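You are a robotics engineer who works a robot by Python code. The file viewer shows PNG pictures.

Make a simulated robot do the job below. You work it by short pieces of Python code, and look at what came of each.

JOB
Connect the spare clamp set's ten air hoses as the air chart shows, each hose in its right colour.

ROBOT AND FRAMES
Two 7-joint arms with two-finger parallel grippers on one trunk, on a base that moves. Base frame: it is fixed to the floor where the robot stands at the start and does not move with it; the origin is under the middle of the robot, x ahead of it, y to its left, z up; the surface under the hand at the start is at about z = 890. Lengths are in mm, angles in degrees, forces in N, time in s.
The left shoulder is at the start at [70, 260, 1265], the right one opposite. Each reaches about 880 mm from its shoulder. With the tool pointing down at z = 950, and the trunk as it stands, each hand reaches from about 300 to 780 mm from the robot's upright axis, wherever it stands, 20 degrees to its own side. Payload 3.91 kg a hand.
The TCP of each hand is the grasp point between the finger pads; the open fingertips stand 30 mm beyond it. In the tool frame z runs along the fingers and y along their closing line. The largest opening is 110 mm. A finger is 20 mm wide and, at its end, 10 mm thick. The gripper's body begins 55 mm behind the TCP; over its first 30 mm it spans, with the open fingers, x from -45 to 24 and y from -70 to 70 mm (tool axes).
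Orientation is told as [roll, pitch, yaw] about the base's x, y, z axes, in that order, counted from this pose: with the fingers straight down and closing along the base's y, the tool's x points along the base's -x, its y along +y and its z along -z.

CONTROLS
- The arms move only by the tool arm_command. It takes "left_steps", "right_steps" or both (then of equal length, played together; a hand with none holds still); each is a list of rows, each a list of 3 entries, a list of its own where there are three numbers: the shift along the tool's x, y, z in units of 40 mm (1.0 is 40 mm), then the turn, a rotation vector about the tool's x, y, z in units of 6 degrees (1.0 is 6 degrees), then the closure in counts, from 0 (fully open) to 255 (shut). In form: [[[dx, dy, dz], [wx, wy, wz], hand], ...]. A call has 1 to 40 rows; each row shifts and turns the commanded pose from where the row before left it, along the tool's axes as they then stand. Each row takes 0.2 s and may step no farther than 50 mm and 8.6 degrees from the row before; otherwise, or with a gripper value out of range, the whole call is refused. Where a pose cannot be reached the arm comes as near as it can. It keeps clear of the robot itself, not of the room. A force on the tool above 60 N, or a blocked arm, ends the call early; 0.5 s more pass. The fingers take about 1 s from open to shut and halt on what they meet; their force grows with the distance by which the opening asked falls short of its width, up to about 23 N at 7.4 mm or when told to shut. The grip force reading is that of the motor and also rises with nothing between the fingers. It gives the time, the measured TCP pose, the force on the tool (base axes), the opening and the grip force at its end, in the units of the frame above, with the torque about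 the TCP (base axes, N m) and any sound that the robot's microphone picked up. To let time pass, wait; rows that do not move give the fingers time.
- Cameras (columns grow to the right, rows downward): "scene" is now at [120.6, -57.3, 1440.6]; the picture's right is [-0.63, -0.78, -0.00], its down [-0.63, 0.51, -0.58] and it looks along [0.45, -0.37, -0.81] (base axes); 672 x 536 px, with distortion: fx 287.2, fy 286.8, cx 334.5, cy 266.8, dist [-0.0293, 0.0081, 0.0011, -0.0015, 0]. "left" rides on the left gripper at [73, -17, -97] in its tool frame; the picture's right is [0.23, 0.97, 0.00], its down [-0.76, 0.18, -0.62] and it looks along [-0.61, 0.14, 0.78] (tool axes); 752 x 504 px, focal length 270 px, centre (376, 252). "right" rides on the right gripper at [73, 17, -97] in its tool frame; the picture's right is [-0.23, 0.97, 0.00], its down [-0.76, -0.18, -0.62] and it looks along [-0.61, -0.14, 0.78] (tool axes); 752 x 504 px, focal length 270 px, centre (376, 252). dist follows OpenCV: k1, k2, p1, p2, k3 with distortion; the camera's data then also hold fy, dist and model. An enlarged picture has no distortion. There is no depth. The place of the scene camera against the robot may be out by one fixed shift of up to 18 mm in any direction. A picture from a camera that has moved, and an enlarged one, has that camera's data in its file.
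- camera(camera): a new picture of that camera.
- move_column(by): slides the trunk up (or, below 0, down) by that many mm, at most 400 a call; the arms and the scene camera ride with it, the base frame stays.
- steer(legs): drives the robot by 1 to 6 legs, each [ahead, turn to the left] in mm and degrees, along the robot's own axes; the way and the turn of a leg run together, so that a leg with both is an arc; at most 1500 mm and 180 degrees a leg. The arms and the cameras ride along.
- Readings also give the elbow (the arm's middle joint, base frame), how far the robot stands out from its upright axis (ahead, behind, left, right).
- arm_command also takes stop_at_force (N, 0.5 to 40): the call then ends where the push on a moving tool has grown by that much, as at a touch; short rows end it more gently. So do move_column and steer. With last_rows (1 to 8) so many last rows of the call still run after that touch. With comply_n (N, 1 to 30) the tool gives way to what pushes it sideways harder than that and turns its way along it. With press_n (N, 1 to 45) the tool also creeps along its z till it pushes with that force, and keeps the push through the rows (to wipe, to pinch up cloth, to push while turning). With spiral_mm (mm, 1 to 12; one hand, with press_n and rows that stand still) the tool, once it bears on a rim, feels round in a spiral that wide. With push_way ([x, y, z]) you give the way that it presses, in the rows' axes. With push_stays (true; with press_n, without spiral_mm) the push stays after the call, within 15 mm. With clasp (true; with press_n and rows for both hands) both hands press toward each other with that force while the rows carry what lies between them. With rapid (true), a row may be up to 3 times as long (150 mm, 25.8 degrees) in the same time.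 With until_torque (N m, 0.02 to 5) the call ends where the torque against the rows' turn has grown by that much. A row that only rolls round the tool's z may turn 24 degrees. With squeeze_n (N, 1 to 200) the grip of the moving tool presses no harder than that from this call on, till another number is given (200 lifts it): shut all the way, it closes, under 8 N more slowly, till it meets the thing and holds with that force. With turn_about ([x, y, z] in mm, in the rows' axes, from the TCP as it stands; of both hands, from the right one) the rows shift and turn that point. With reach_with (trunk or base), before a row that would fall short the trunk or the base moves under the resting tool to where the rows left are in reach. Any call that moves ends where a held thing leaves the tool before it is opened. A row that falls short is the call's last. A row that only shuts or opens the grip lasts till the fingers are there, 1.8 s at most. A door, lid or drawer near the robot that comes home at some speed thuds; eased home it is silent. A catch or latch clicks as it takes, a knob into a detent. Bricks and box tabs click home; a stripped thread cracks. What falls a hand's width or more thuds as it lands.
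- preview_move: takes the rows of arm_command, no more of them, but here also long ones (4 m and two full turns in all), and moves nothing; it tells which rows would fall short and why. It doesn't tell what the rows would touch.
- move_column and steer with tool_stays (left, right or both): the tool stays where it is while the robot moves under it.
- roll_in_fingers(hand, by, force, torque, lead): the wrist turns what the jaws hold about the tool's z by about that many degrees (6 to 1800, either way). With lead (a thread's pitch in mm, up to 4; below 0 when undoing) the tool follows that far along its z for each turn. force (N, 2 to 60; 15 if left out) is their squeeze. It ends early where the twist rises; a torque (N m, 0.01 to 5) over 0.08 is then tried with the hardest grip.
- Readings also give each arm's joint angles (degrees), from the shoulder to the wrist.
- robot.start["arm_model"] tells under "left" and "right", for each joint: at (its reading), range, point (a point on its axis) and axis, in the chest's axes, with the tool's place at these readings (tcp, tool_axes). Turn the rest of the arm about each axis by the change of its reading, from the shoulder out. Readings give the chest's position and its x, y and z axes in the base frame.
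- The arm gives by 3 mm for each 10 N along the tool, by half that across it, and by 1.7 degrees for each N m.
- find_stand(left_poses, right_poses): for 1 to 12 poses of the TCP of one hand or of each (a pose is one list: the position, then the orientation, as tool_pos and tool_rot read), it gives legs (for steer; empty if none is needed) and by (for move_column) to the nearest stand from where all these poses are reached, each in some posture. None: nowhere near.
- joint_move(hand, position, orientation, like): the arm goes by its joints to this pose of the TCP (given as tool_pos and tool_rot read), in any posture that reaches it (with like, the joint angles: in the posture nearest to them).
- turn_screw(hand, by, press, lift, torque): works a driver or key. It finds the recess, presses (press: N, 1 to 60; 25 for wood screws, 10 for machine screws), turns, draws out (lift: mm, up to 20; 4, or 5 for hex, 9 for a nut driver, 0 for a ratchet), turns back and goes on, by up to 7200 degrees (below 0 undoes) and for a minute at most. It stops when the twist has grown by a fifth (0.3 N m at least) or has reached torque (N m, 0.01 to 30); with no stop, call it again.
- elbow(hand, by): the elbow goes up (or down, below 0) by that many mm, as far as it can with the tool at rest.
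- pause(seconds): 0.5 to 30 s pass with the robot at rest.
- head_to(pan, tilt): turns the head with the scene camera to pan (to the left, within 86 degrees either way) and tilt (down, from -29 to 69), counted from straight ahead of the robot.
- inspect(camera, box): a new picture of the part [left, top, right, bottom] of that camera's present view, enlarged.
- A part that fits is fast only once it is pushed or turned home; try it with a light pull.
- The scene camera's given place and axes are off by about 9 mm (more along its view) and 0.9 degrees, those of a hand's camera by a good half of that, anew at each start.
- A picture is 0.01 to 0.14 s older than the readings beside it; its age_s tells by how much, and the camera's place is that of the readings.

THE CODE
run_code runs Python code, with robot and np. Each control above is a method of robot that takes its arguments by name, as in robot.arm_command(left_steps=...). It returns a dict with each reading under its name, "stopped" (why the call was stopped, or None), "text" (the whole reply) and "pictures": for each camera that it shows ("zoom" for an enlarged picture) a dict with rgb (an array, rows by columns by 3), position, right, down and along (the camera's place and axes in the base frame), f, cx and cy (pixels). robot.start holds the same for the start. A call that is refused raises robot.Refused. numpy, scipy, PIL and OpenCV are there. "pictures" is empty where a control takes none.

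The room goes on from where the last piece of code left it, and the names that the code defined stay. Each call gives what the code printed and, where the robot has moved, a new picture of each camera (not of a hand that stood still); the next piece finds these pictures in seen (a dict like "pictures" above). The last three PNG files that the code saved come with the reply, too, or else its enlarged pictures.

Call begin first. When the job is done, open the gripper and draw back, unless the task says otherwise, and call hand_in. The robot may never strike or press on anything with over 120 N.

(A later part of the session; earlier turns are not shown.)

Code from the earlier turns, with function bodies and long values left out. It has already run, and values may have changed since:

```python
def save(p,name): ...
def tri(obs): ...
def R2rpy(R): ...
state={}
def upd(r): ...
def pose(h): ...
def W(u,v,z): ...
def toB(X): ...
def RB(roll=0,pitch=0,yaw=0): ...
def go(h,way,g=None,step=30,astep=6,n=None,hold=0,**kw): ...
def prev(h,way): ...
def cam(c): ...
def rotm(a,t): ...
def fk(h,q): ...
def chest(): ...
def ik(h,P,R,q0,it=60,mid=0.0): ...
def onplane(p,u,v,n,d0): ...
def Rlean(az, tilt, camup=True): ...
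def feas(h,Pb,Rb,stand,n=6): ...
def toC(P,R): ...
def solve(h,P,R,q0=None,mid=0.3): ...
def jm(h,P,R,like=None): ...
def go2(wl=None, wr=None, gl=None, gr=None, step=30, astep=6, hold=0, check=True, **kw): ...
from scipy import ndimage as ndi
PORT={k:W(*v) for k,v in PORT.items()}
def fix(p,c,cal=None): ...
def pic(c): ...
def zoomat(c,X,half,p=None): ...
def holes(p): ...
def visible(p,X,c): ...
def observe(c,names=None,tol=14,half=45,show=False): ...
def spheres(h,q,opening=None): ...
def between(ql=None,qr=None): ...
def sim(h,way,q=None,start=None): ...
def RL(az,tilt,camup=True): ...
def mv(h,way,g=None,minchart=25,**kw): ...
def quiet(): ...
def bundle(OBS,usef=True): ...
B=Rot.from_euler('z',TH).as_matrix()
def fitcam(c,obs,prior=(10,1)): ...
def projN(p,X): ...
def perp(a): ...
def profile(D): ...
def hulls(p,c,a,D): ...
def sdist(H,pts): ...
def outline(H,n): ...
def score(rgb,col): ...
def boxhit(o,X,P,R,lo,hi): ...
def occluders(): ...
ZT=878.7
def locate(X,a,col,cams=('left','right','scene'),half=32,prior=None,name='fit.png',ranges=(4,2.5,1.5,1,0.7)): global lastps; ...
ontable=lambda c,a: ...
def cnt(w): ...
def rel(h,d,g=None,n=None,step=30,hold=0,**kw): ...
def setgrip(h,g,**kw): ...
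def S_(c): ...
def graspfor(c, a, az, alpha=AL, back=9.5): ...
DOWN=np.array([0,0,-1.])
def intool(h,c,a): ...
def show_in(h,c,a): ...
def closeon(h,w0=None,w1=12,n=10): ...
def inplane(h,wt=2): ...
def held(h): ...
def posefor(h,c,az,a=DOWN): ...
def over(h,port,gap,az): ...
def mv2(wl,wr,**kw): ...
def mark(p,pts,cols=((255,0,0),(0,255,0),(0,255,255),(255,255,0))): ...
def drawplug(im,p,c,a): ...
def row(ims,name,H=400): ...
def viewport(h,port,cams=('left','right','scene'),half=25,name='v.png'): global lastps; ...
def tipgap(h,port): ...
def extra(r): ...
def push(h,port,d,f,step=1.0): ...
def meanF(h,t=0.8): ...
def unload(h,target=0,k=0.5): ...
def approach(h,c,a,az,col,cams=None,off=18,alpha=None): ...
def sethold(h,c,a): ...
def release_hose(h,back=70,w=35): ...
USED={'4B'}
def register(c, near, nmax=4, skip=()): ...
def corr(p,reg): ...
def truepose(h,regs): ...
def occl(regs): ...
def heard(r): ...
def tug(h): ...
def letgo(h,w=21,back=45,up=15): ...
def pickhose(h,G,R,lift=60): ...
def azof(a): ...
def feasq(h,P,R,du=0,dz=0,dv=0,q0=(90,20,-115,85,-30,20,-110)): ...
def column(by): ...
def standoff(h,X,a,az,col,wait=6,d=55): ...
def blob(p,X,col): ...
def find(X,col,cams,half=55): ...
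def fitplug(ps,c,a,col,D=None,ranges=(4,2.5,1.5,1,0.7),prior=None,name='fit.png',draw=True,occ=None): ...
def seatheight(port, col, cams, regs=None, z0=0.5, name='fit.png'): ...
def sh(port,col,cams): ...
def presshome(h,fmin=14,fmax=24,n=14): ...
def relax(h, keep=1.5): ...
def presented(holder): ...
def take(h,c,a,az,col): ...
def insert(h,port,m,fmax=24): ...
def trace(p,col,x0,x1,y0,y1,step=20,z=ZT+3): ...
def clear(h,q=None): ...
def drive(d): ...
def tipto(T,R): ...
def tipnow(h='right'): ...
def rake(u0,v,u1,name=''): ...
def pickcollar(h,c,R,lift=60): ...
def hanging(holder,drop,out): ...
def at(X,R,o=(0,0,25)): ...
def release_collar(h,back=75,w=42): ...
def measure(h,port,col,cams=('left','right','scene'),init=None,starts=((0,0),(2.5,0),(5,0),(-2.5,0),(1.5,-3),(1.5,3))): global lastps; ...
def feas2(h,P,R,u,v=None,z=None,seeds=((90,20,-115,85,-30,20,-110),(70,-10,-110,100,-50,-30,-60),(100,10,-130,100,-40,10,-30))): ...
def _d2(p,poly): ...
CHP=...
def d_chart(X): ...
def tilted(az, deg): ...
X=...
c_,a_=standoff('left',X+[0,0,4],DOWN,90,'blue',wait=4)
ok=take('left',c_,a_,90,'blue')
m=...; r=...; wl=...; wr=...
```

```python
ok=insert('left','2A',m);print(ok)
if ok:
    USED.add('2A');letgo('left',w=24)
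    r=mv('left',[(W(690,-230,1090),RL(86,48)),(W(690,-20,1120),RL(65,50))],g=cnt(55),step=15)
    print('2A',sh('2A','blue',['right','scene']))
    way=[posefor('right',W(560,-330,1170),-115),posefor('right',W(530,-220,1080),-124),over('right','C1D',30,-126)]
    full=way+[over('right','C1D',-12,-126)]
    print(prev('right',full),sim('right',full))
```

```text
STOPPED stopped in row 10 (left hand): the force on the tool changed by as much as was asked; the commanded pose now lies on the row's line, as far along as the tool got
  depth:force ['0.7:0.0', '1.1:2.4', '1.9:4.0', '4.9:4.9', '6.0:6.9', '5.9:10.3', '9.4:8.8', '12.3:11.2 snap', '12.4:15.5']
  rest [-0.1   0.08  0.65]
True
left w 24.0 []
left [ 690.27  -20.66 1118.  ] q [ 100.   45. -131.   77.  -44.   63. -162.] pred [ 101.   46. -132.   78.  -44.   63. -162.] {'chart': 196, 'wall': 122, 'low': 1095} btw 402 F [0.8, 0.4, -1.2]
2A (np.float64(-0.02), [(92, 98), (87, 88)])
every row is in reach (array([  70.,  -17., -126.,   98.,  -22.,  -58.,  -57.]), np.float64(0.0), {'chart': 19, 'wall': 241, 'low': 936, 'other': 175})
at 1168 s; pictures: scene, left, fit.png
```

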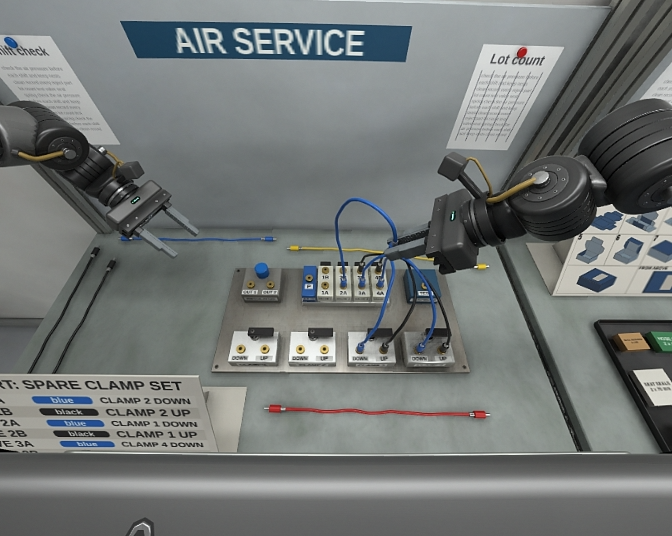

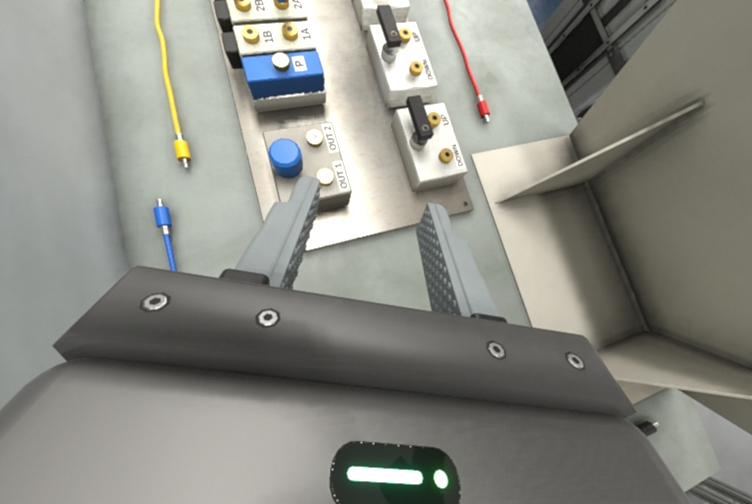

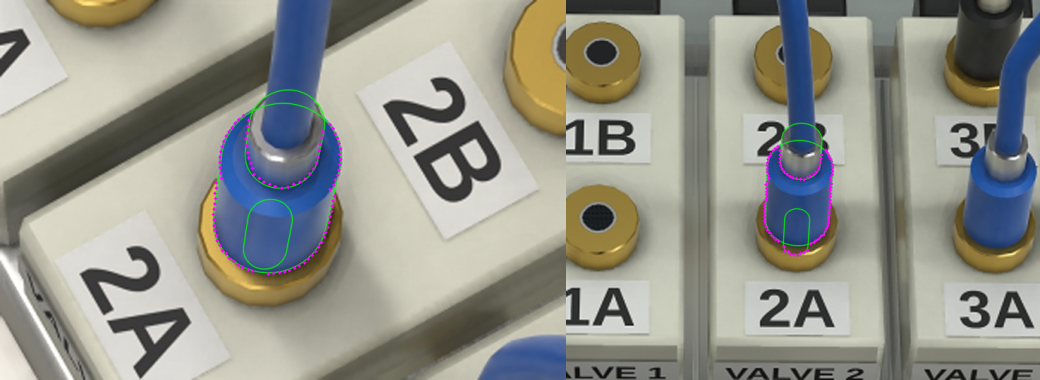

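```python
DONE=[('4B','C3U'),('4A','C3D'),('3A','C4D'),('3B','C4U')]
def archpts(a,b,L=397):
    A=PORT[a]+[0,0,33];Bb=PORT[b]+[0,0,33];S=np.linalg.norm((A-Bb)[:2]);t=np.linspace(0,np.pi,40)
    for H in range(200,20,-3):
        Pt=A+np.outer((1-np.cos(t))/2,Bb-A)+np.outer(np.sin(t),[0,0,H])
        if np.linalg.norm(np.diff(Pt,axis=0),axis=1).sum()<L:return Pt
def hoseclear(h,q=None):
    s=spheres(h,state[h+'_joint angles'] if q is None else q);out={}
    for a,b in DONE:
        d=np.linalg.norm(s[:,None,:3]-archpts(a,b)[None],axis=2)-s[:,None,3]-3;out[a]=round(d.min())
    return out
for az in(-105,-112,-118,-126):
    w=[posefor('right',W(560,-330,1170),-112),posefor('right',W(530,-220,1080),az),over('right','C1D',30,az),over('right','C1D',-12,az)]
    q,e,mn=sim('right',w);s=spheres('right',q);i=np.argmin(d_chart(s[:,:3])-s[:,3]);print(az,q,e,mn,hoseclear('right',q),toB(s[i,:3]).round(),s[i,3])
```

```text
-105 [  58.   -2. -108.   97.  -20.  -40. -101.] 0.0 {'chart': 45, 'wall': 249, 'low': 936, 'other': 166} {'4B': 20, '4A': -3, '3A': 13, '3B': 52} [ 448. -197. 1038.] 18.0
-112 [  60.   -4. -113.   98.  -17.  -47.  -93.] 0.0 {'chart': 35, 'wall': 246, 'low': 936, 'other': 169} {'4B': 25, '4A': 3, '3A': 18, '3B': 59} [ 444. -192. 1033.] 18.0
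-118 [  64.   -8. -119.   98.  -16.  -52.  -82.] 0.0 {'chart': 27, 'wall': 243, 'low': 936, 'other': 172} {'4B': 38, '4A': 13, '3A': 33, '3B': 78} [ 441. -184. 1031.] 18.0
-126 [  71.  -18. -128.   98.  -22.  -57.  -55.] 0.0 {'chart': 19, 'wall': 241, 'low': 936, 'other': 175} {'4B': 84, '4A': 53, '3A': 83, '3B': 127} [ 424. -168. 1032.] 18.0
at 1168 s; pictures: none, as the robot has not moved
```

```python
az=-118
r=mv('right',[posefor('right',W(560,-330,1180),-114),posefor('right',W(535,-240,1090),az),over('right','C1D',30,az)],step=11,astep=3,hold=2,minchart=18)
if r:
    print(hoseclear('right'),meanF('right'))
    r=go('right',over('right','C1D',7,az),step=5,hold=2,stop_at_force=4)
    r=mv('left',[(W(630,-30,1030),RL(55,58))],step=15,hold=2)
    m=measure('right','C1D','blue',starts=((0,0),(3,0),(1.5,-2.5),(1.5,2.5)))
```

```text
right [ 513.03 -152.84 1005.5 ] q [  66.   -8. -111.  104.  -28.  -54.  -74.] pred [  65.   -7. -111.  104.  -28.  -55.  -75.] {'chart': 27, 'wall': 285, 'low': 980} btw 174 F [0.3, -0.1, -1.1]
{'4B': 63, '4A': 40, '3A': 55, '3B': 94} [-0.12 -0.02 -0.06]
left [ 629.11  -28.99 1031.3 ] q [  88.   42. -136.   74.  -37.   68. -172.] pred [  88.   41. -137.   74.  -36.   68. -172.] {'chart': 161, 'wall': 152, 'low': 1010} btw 125 F [0.1, 0.2, 0.5]
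 reg left ['C1U', 'C2D', 'O1', 'O2'] [0.23 0.52 0.56] [ 0.04 -0.02 -0.06] rms 0.02
 reg right ['O1', 'O2'] [ 0.21 -0.62  0.08] [-0.01 -0.01 -0.03] rms 0.01
 reg scene ['O1', 'O2', 'P'] [-0.09 -0.06  0.07] [-0.01  0.01  0.01] rms 0.01
   start 0 0 128 [0.2  0.79 5.88]
   start 3 0 128 [0.2  0.8  5.81]
   start 1.5 -2.5 129 [0.26 0.88 5.85]
   start 1.5 2.5 129 [0.18 0.75 5.84]
in tool [-2.35  0.63 24.7 ] alpha 45.9 side -0.1 [(56, 60), (51, 65), (22, 33)] 
tip-port [0.26 0.88 5.85] axis deg [-0.28 -0.1 ]
at 1182 s; pictures: scene, right, left, fit.png
```

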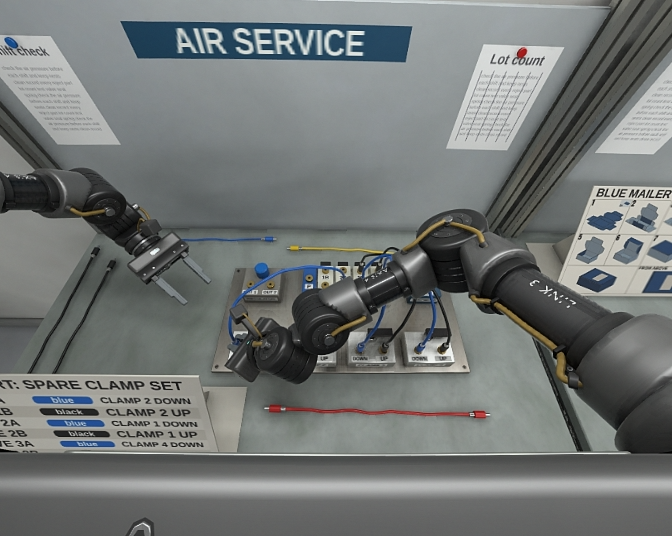

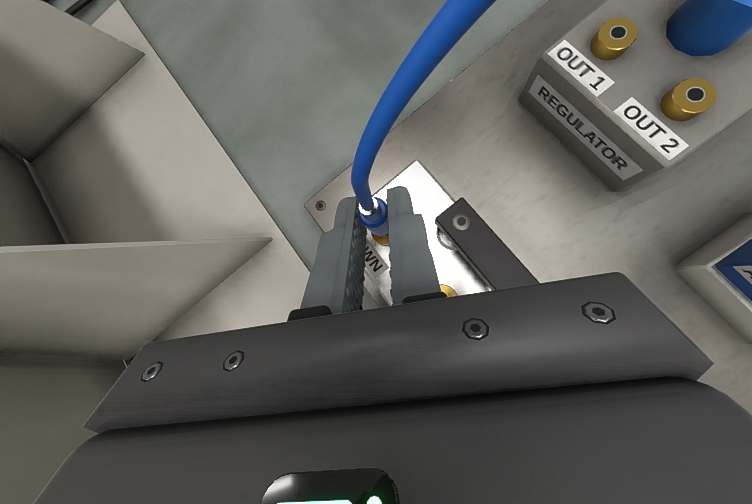

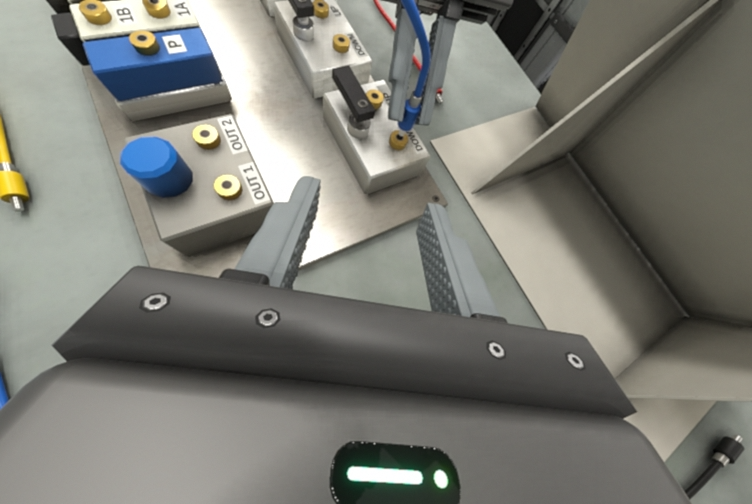

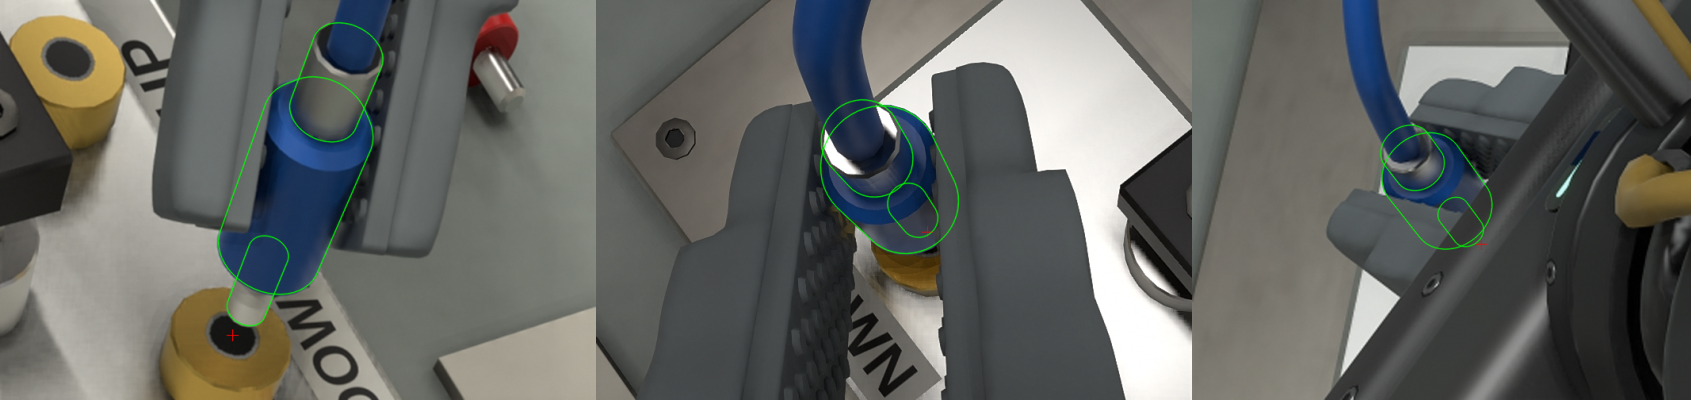

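```python
ok=insert('right','C1D',m);print(ok)
if ok:
    USED.add('C1D');DONE.append(('2A','C1D'))
    P,R=pose('right');print(sim('right',[(P-R[:,2]*45+[0,0,10],R)]))
    letgo('right',w=22,up=10)
    print('C1D',sh('C1D','blue',['left','scene']))
    r=mv('right',[(W(500,-250,1110),RL(-118,46)),(W(560,-380,1220),RL(-112,46))],step=15,minchart=18)
    r=mv('left',[(W(640,40,1130),RL(75,40))],g=cnt(25))
```

```text
depth:force ['1.8:1.2', '2.8:3.6', '4.4:3.6', '6.8:7.6', '7.6:9.9', '11.3:9.0', '11.5:11.2 snap', '11.6:15.4']
  rest [-0.7   0.46  0.38]
True
(array([  66.,   -5., -114.,  110.,  -26.,  -59.,  -75.]), np.float64(0.0), {'chart': 35, 'wall': 284, 'low': 958, 'other': 139})
right w 21.6 []
C1D (np.float64(-0.07), [(81, 85), (62, 67)])
right [ 559.35 -378.24 1220.3 ] q [ 98.  30. -97. 144. -47. -30. -54.] pred [ 92.  31. -87. 144. -56. -28. -53.] {'chart': 224, 'wall': 280, 'low': 1197} btw 338 F [-0.2, 0.0, -0.8]
left [ 640.59   41.09 1130.9 ] q [ 108.   61. -130.   93.  -52.   45. -158.] pred [ 109.   61. -132.   93.  -49.   45. -157.] {'chart': 145, 'wall': 188, 'low': 1103} btw 337 F [-0.1, -0.5, -0.2]
at 1210 s; pictures: scene, right, left, fit.png
```

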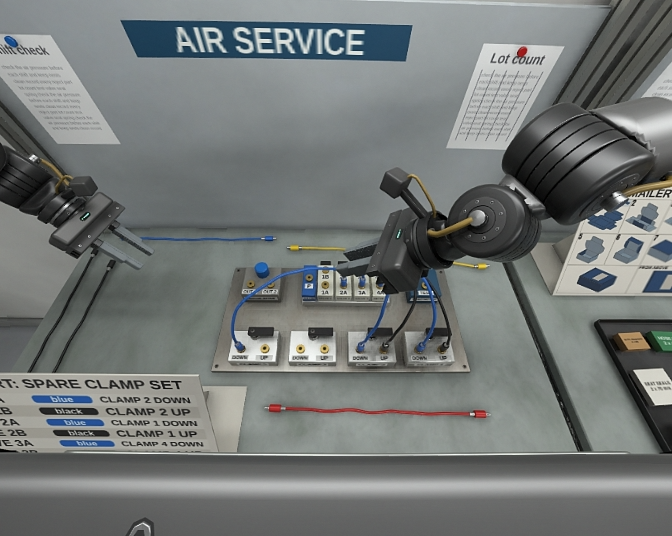

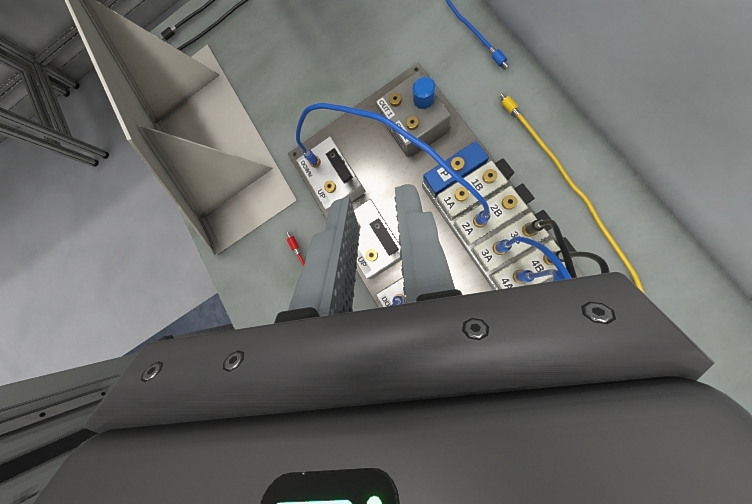

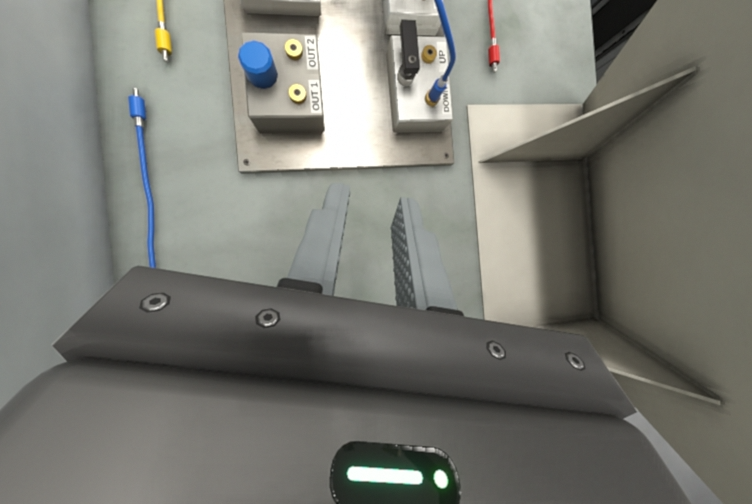

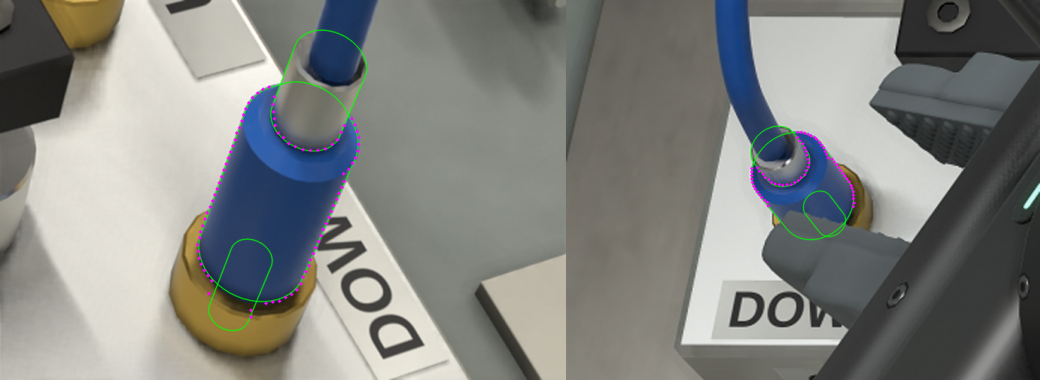

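```python
r=mv('right',[(W(610,-470,1260),RL(-105,50))],g=cnt(42))
for u in(540,580,620):
    for lean in(0,12):
        w=[(W(640,200,1100),RL(130,15)),at(W(u,303,990),RL(180,lean),(0,0,30)),at(W(u,303,880),RL(180,lean),(0,0,30))]
        print(u,lean,prev('left',w)[:60],sim('left',w))
```

```text
right [ 609.71 -470.01 1259.5 ] q [ 98.  53. -92. 135. -40.  -1. -81.] pred [ 97.  53. -91. 135. -40.  -1. -81.] {'chart': 328, 'wall': 251, 'low': 1236} btw 404 F [-0.5, 0.3, 0.3]
540 0 every row is in reach (array([  83.,   70., -138.,   76.,  -36.,    9.,  -78.]), np.float64(0.0), {'chart': 43, 'wall': 198, 'low': 879, 'other': 404})
540 12 every row is in reach (array([  87.,   77., -146.,   84.,  -20.,    2.,  -79.]), np.float64(0.0), {'chart': 2, 'wall': 198, 'low': 879, 'other': 404})
580 0 every row is in reach (array([  81.,   65., -134.,   69.,  -39.,   13.,  -78.]), np.float64(0.0), {'chart': 67, 'wall': 198, 'low': 879, 'other': 404})
580 12 every row is in reach (array([  83.,   72., -139.,   78.,  -23.,    5.,  -78.]), np.float64(0.0), {'chart': 26, 'wall': 198, 'low': 879, 'other': 404})
620 0 every row is in reach (array([  78.,   59., -131.,   59.,  -41.,   18.,  -79.]), np.float64(0.0), {'chart': 87, 'wall': 197, 'low': 879, 'other': 404})
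620 12 every row is in reach (array([  79.,   68., -133.,   71.,  -25.,    9.,  -77.]), np.float64(0.0), {'chart': 50, 'wall': 198, 'low': 879, 'other': 404})
at 1212 s; pictures: scene, right
```

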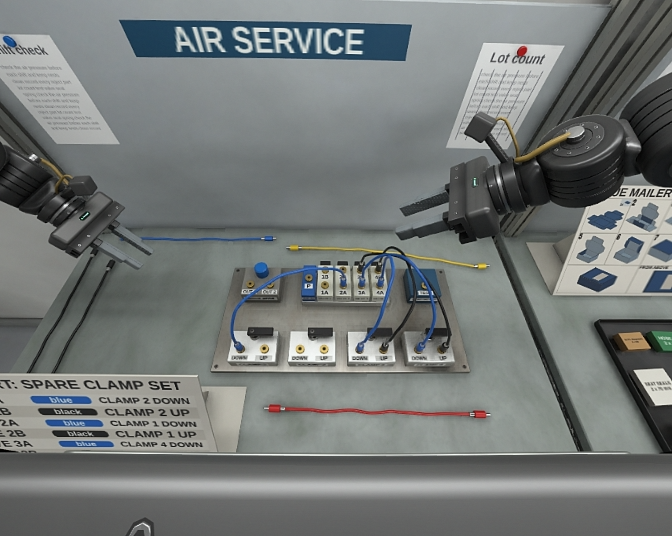

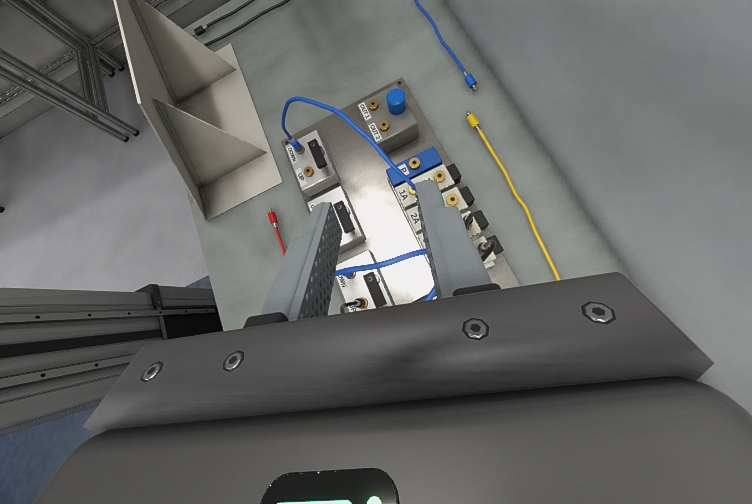

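```python
r=mv('left',[(W(640,200,1100),RL(130,15)),at(W(570,300,960),RL(180,0),(0,0,30))],hold=2)
z=zoomat('left',W(560,303,882),70);save(z,'a.png')
def tracehose(p,col,P0,P1,n=7,w=22,z=ZT+3):
    s=score(p['rgb'],col);d=(P1-P0)/np.linalg.norm(P1-P0);e=np.cross([0,0,1.],d);out=[]
    for t in np.linspace(0,1,n):
        off=np.arange(-w,w+0.1,0.25);X=P0+(P1-P0)*t+np.outer(off,e);X[:,2]=z;uv=projN(p,X)
        val=ndi.map_coordinates(s,[uv[:,1],uv[:,0]],order=1,mode='nearest');val=ndi.uniform_filter1d(val,22);out.append(X[val.argmax()])
    return np.array(out)
T=tracehose(z,'black',W(530,303,882),W(610,303,882));print((T@B).round(1))
```

```text
left [571.41 300.51 989.7 ] q [  90.   74. -124.   79.  -57.    6.  -83.] pred [  97.   74. -134.   80.  -53.    8.  -81.] {'chart': 93, 'wall': 247, 'low': 958} btw 404 F [-0.7, -0.4, -0.3]
[[530.  299.  881.7]
 [543.3 300.  881.7]
 [556.7 300.5 881.7]
 [570.  298.5 881.7]
 [583.3 298.  881.7]
 [596.7 296.2 881.7]
 [610.  294.5 881.7]]
at 1217 s; pictures: scene, left, a.png
```

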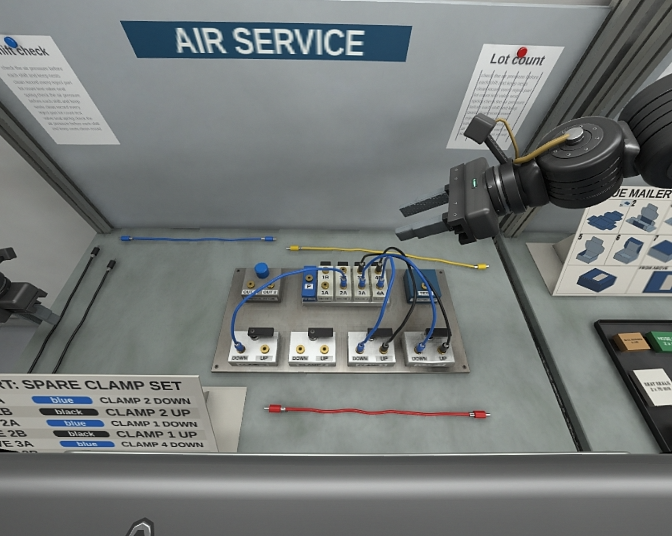

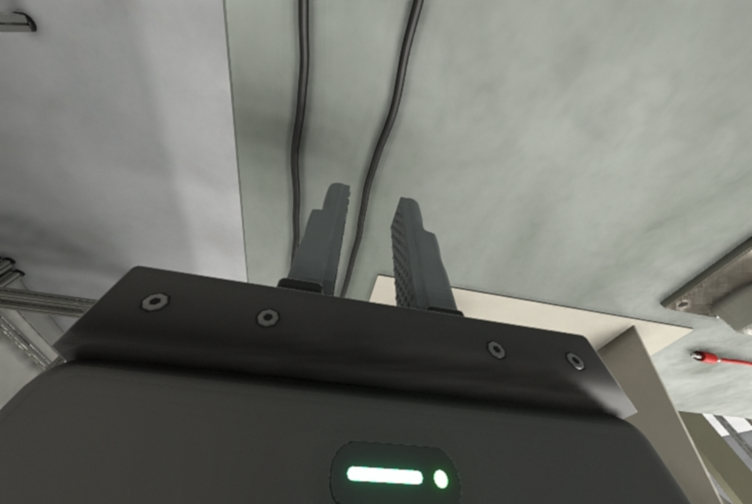

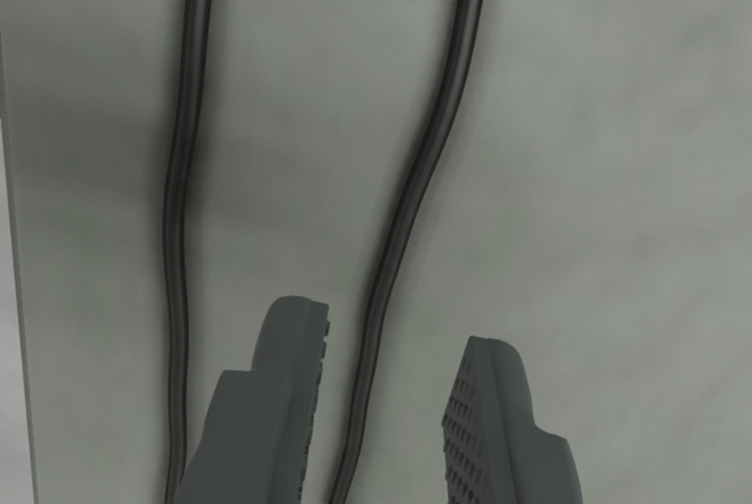

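```python
ok=pickhose('left',W(555,299.8,882),RL(178,0),lift=50);print(ok,clear('left'))
if ok:
    r=mv('left',[(W(620,300,1080),RL(178,0)),(W(650,230,1260),RL(170,0))],step=12,hold=2)
    print(r['left_gripper_width'])
```

```text
STOPPED stopped in row 6 (left hand): the force on the tool changed by as much as was asked; the commanded pose now lies on the row's line, as far along as the tool got
touch z 910.2 [-1.2, -0.5, 0.2]
w 5.4
w 5.4 []
True {'chart': 74, 'wall': 263, 'low': 929}
left [ 650.56  227.94 1258.7 ] q [ 135.   60. -138.   84.  -85.   21.  -84.] pred [ 136.   59. -140.   84.  -84.   22.  -84.] {'chart': 217, 'wall': 166, 'low': 1227} btw 404 F [-0.4, 0.6, -0.8]
5.4
at 1229 s; pictures: scene, left
```

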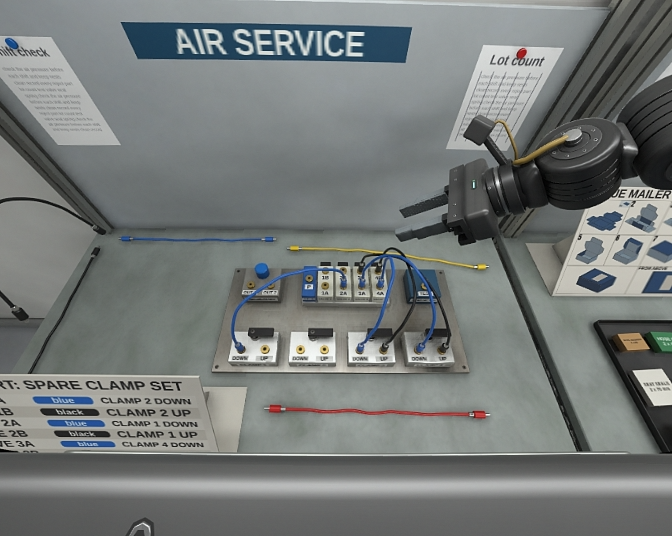

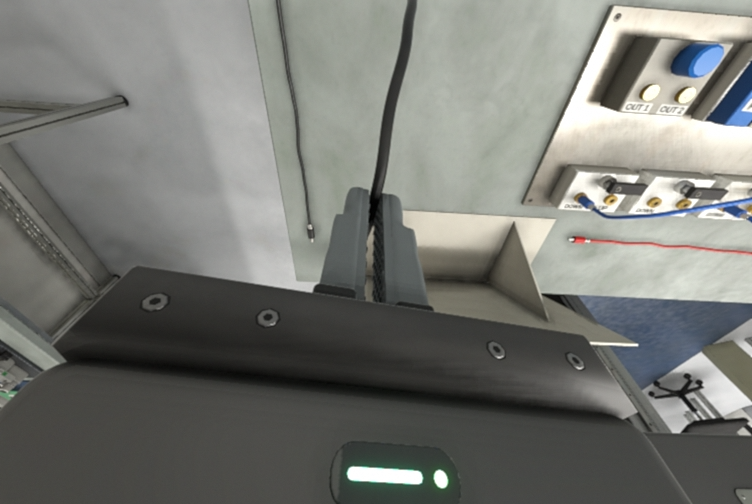

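```python
r=mv('left',[(W(650,80,1350),RL(130,12)),at(W(630,-170,1385),RL(95,15))],step=9,astep=3,hold=2)
upd(robot.pause(seconds=15))
```

```text
left [ 626.65 -161.16 1409.6 ] q [ 141.   35. -111.  112.  -65.   43.  -90.] pred [ 141.   35. -111.  112.  -64.   43.  -90.] {'chart': 239, 'wall': 222, 'low': 1339} btw 279 F [0.5, -1.2, -0.8]
at 1259 s; pictures: scene, left
```

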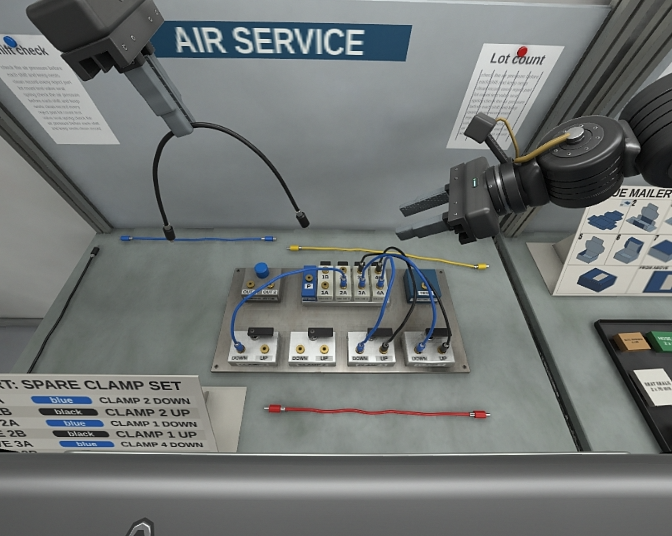

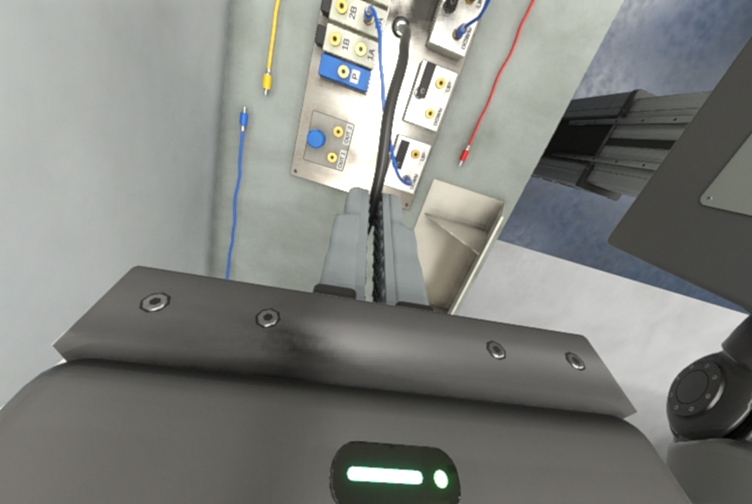

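```python
X,e=tri([(S_('scene'),303,220),(S_('left'),401,26)]);print(toB(X),e)
X=find(X,'black',('right','scene'),half=45)
a0=W(0,-0.17,-0.985)
c_,a_=standoff('right',X-a0*3,a0,-103,'black',wait=4)
ok=take('right',c_,a_,-103,'black');print(ok)
```

```text
[ 632.34 -294.3  1224.61] [0.18200251870281442, 0.18200251870278158]
blob [ 631.9  -295.   1222.97] [2.2 2.2]
right [ 615.76 -358.02 1255.3 ] q [105.  25. -94. 126. -52.  -6. -65.] pred [106.  25. -94. 126. -51.  -5. -64.] {'chart': 243, 'wall': 244, 'low': 1227} btw 157 F [0.1, 0.0, 0.7]
[ 633.19 -294.06 1224.36] [ 0.01 -0.3  -0.95] [(81, 85), (85, 85)]
[ 633.32 -293.06 1231.66] [ 0.13 -0.29 -0.95] [(59, 95), (0, 0)]
in tool [ 0.57 -1.9  17.05] alpha 44.0 side 6.2
NOT CLOSED
False
at 1269 s; pictures: scene, right, fit.png
```

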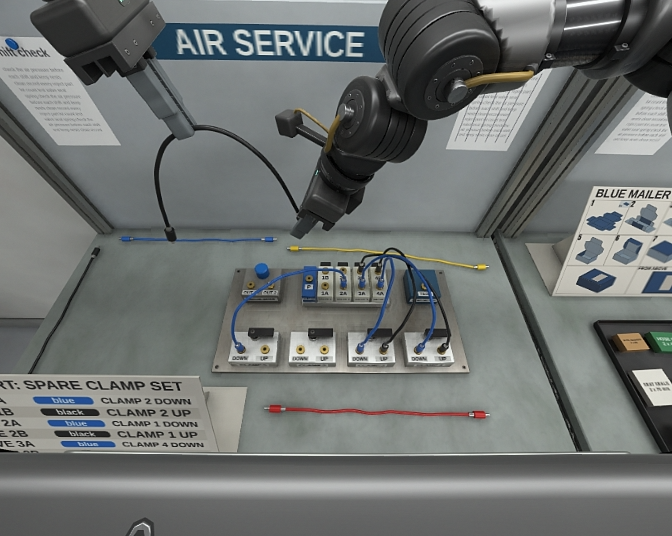

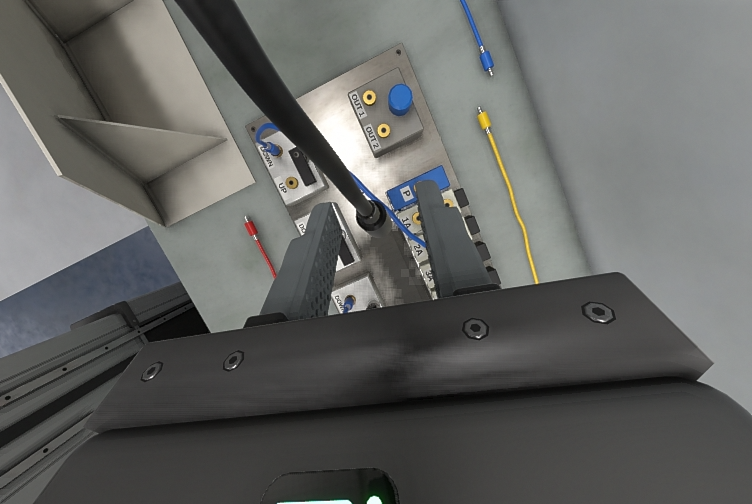

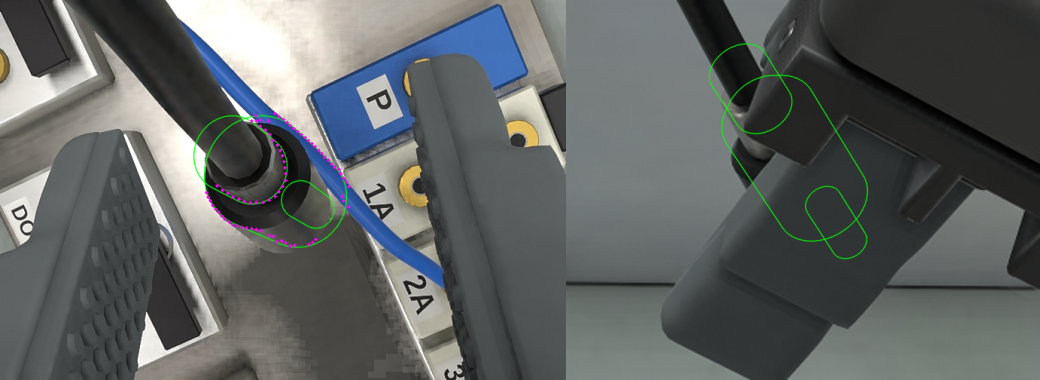

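```python
show_in('right',c_,a_)
row([drawplug(p['rgb'].copy(),p,c_,a_) for p in lastps],'a.png')
o,d=intool('right',c_,a_)
if abs(o[0]+3.2)<2.5 and abs(o[2]-23.4)<2.5: sethold('right',c_,a_);closeon('right')
def take(h,c,a,az,col):
    c2,a2=approach(h,c,a,az,col)
    if c2 is None:return False
    if np.linalg.norm(c2-c)>3 or np.degrees(np.arccos(min(1,a2@a)))>5:print('second fit differs; using the first');c2,a2=c,a;show_in(h,c,a)
    o,d=intool(h,c2,a2)
    if abs(o[0]+3.2)<2.8 and abs(o[2]-23.4)<2.8 and abs(o[1])<5:
        sethold(h,c2,a2);r=closeon(h);return 12<r[h+'_gripper_width']<15.5
    print('NOT CLOSED');return False
```

```text
in tool [-3.83 -2.42 22.93] alpha 45.8 side 0.0
held (array([-3.83,  0.  , 22.93]), 45.81928949615038)
right w 13.3 gf 22.5
at 1272 s; pictures: scene, right, a.png
```

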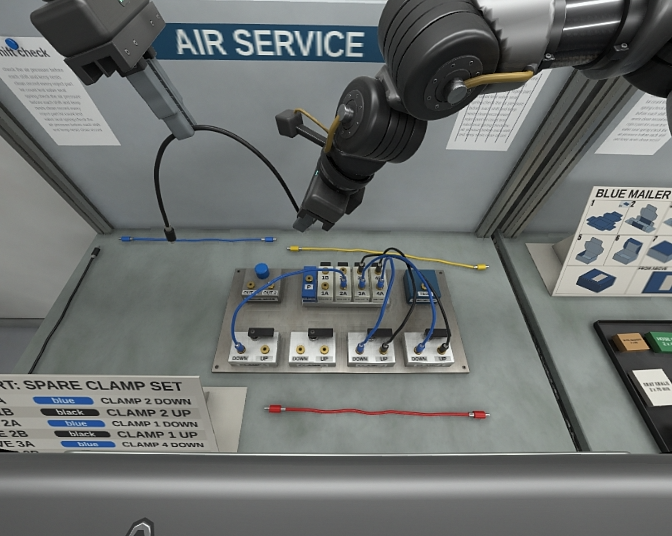

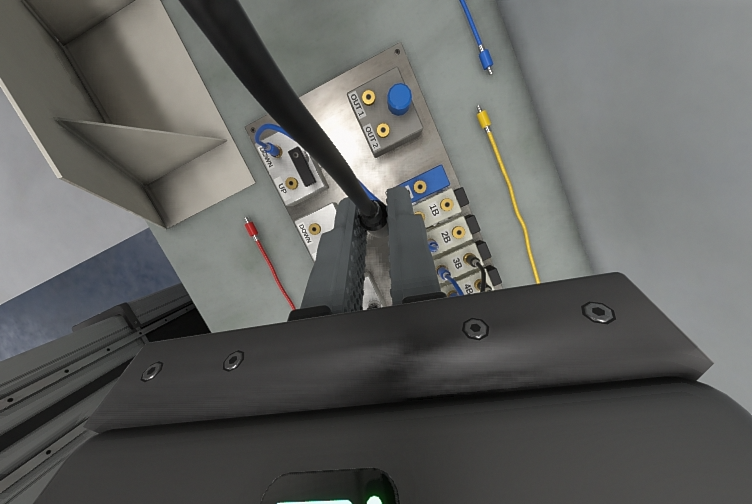

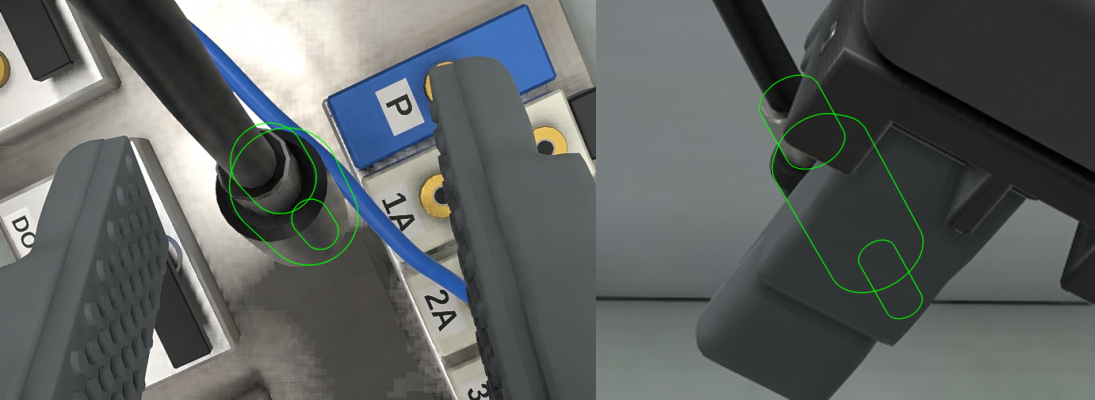

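```python
wr=[posefor('right',W(625,-325,1330),-107,tilted(70,18)),posefor('right',W(615,-362,1440),-112,tilted(45,22)),posefor('right',W(610,-380,1520),-115,tilted(25,25))]
wl=[at(W(660,-175,1415),RL(94,42)),at(W(700,-232,1425),RL(92,70)),at(W(710,-310,1412),RL(92,88))]
r=mv2(wl,wr,step=12,astep=4,hold=3)
if r:
    release_hose('left',back=75,w=42)
    r=mv('left',[(W(715,-190,1330),RL(90,65)),(W(715,-215,1245),RL(88,52))],hold=1,step=15)
    upd(robot.pause(seconds=20))
    X=find(W(710,-309,1190),'black',('left','scene'),half=55)
```

```text
left [ 708.75 -284.96 1413.4 ] q [ 94.  46. -91. 108.  -2.  26. -87.] {'chart': 192, 'wall': 142, 'low': 1341} F [-0.3, -0.3, 0.2] w 5.4
right [ 611.33 -390.36 1539.8 ] q [134.  23. -83.  93. -71.  50. -56.] {'chart': 448, 'wall': 226, 'low': 1341} F [0.6, -0.4, -0.3] w 13.3
btw 133
left [ 715.35 -215.6  1244.4 ] q [ 104.   44. -111.  103.  -27.   31. -106.] pred [ 104.   44. -110.  103.  -28.   31. -106.] {'chart': 211, 'wall': 128, 'low': 1222} btw 240 F [-0.5, 0.0, -0.1]
blob [ 720.26 -326.   1192.81] [0.1 0.1]
at 1307 s; pictures: scene, right, left, 1887_zoom.png, 1889_zoom.png
```

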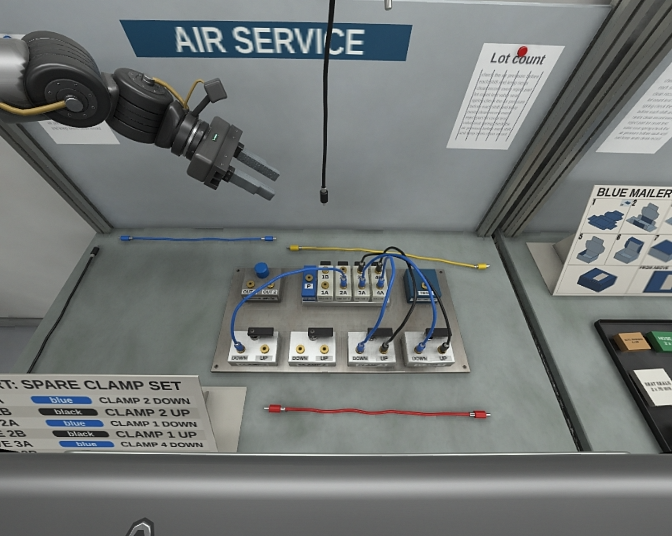

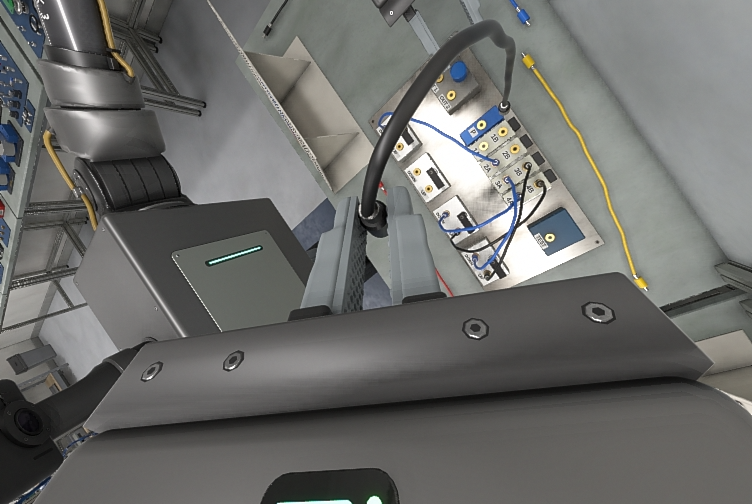

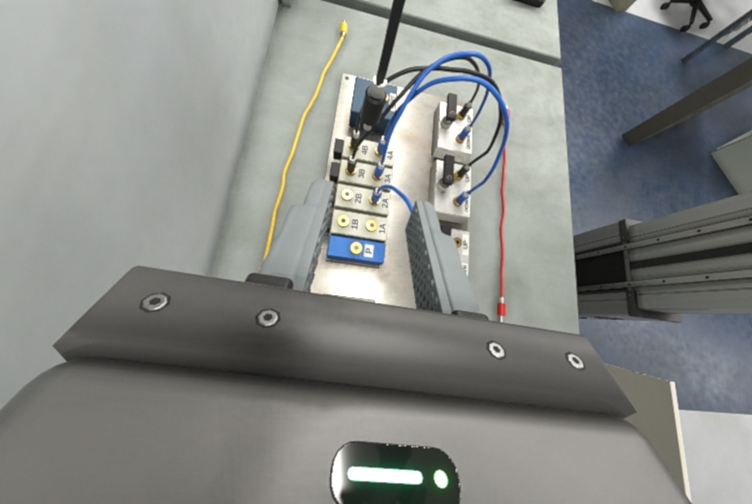

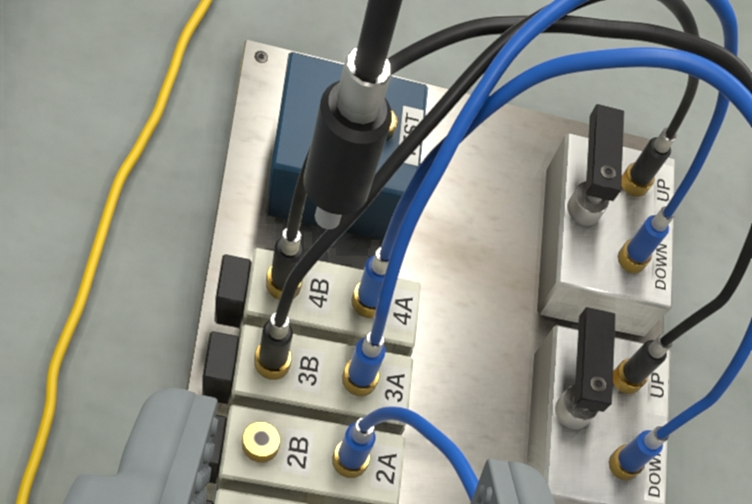

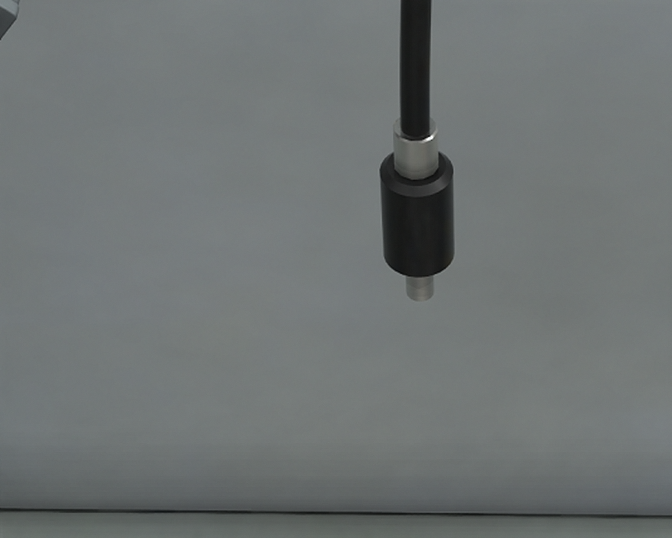

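```python
c_,a_=standoff('left',X+[0,0,4],DOWN,80,'black',wait=4)
ok=take('left',c_,a_,80,'black');print(ok)
if ok:
    wl=[posefor('left',W(735,-335,1100),72),over('left','2B',30,68)]
    wr=[posefor('right',W(620,-430,1360),-110,tilted(25,12)),posefor('right',W(630,-450,1200),-108)]
    r=mv2(wl,wr,step=16,astep=4,hold=2)
    if r:
        r=go('left',over('left','2B',7,68),step=6,hold=2);print(hoseclear('left'))
        m=measure('left','2B','black',starts=((0,0),(3,0),(1.5,-2.5),(1.5,2.5)))
```

```text
left [ 733.41 -257.4  1224.1 ] q [ 105.   32. -114.   94.  -31.   36. -111.] pred [ 105.   33. -114.   94.  -30.   36. -111.] {'chart': 213, 'wall': 100, 'low': 1200} btw 219 F [-0.8, 0.1, -0.5]
[ 719.75 -326.02 1198.63] [ 0.02 -0.01 -1.  ] [(76, 88), (85, 85)]
[ 719.48 -325.91 1199.3 ] [ 0.04  0.01 -1.  ] [(85, 97), (48, 51)]
in tool [-3.97  0.42 23.07] alpha 46.7 side -0.9
held (array([-3.97,  0.  , 23.07]), 46.74722112418113)
left w 13.9 gf 23.0
True
left [ 728.83 -359.14 1021.3 ] q [  83.   10. -121.   67.  -22.   40. -127.] {'chart': 147, 'wall': 89, 'low': 996} F [0.3, 0.3, 0.7] w 13.9
right [ 625.21 -466.53 1219.6 ] q [ 92.  49. -90. 132. -45.  -7. -81.] {'chart': 333, 'wall': 239, 'low': 1194} F [0.3, -0.3, 0.5] w 13.3
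btw 131
{'4B': 74, '4A': 89, '3A': 47, '3B': 29, '2A': 20}
 reg left ['1A'] [ 0.15  0.42 -0.02] [ 0.01 -0.01 -0.01] rms 0.0
 reg right ['P', 'O2', 'C2U'] [-0.11 -0.51  0.31] [ 0.    0.   -0.01] rms 0.01
 reg scene ['1A', 'P', 'C2U'] [-0.05 -0.03  0.01] [ 0.    0.01 -0.02] rms 0.01
   start 0 0 108 [-0.13  1.31  6.77]
   start 3 0 76 [-0.23 -0.25  4.3 ]
   start 1.5 -2.5 74 [-0.42 -0.64  4.52]
   start 1.5 2.5 107 [-0.03  1.46  6.76]
in tool [-3.16 -0.52 22.06] alpha 48.1 side -0.0 [(40, 69), (34, 56), (34, 37)] 
tip-port [-0.13  1.31  6.77] axis deg [0.51 1.34]
at 1327 s; pictures: scene, right, left, fit.png
```

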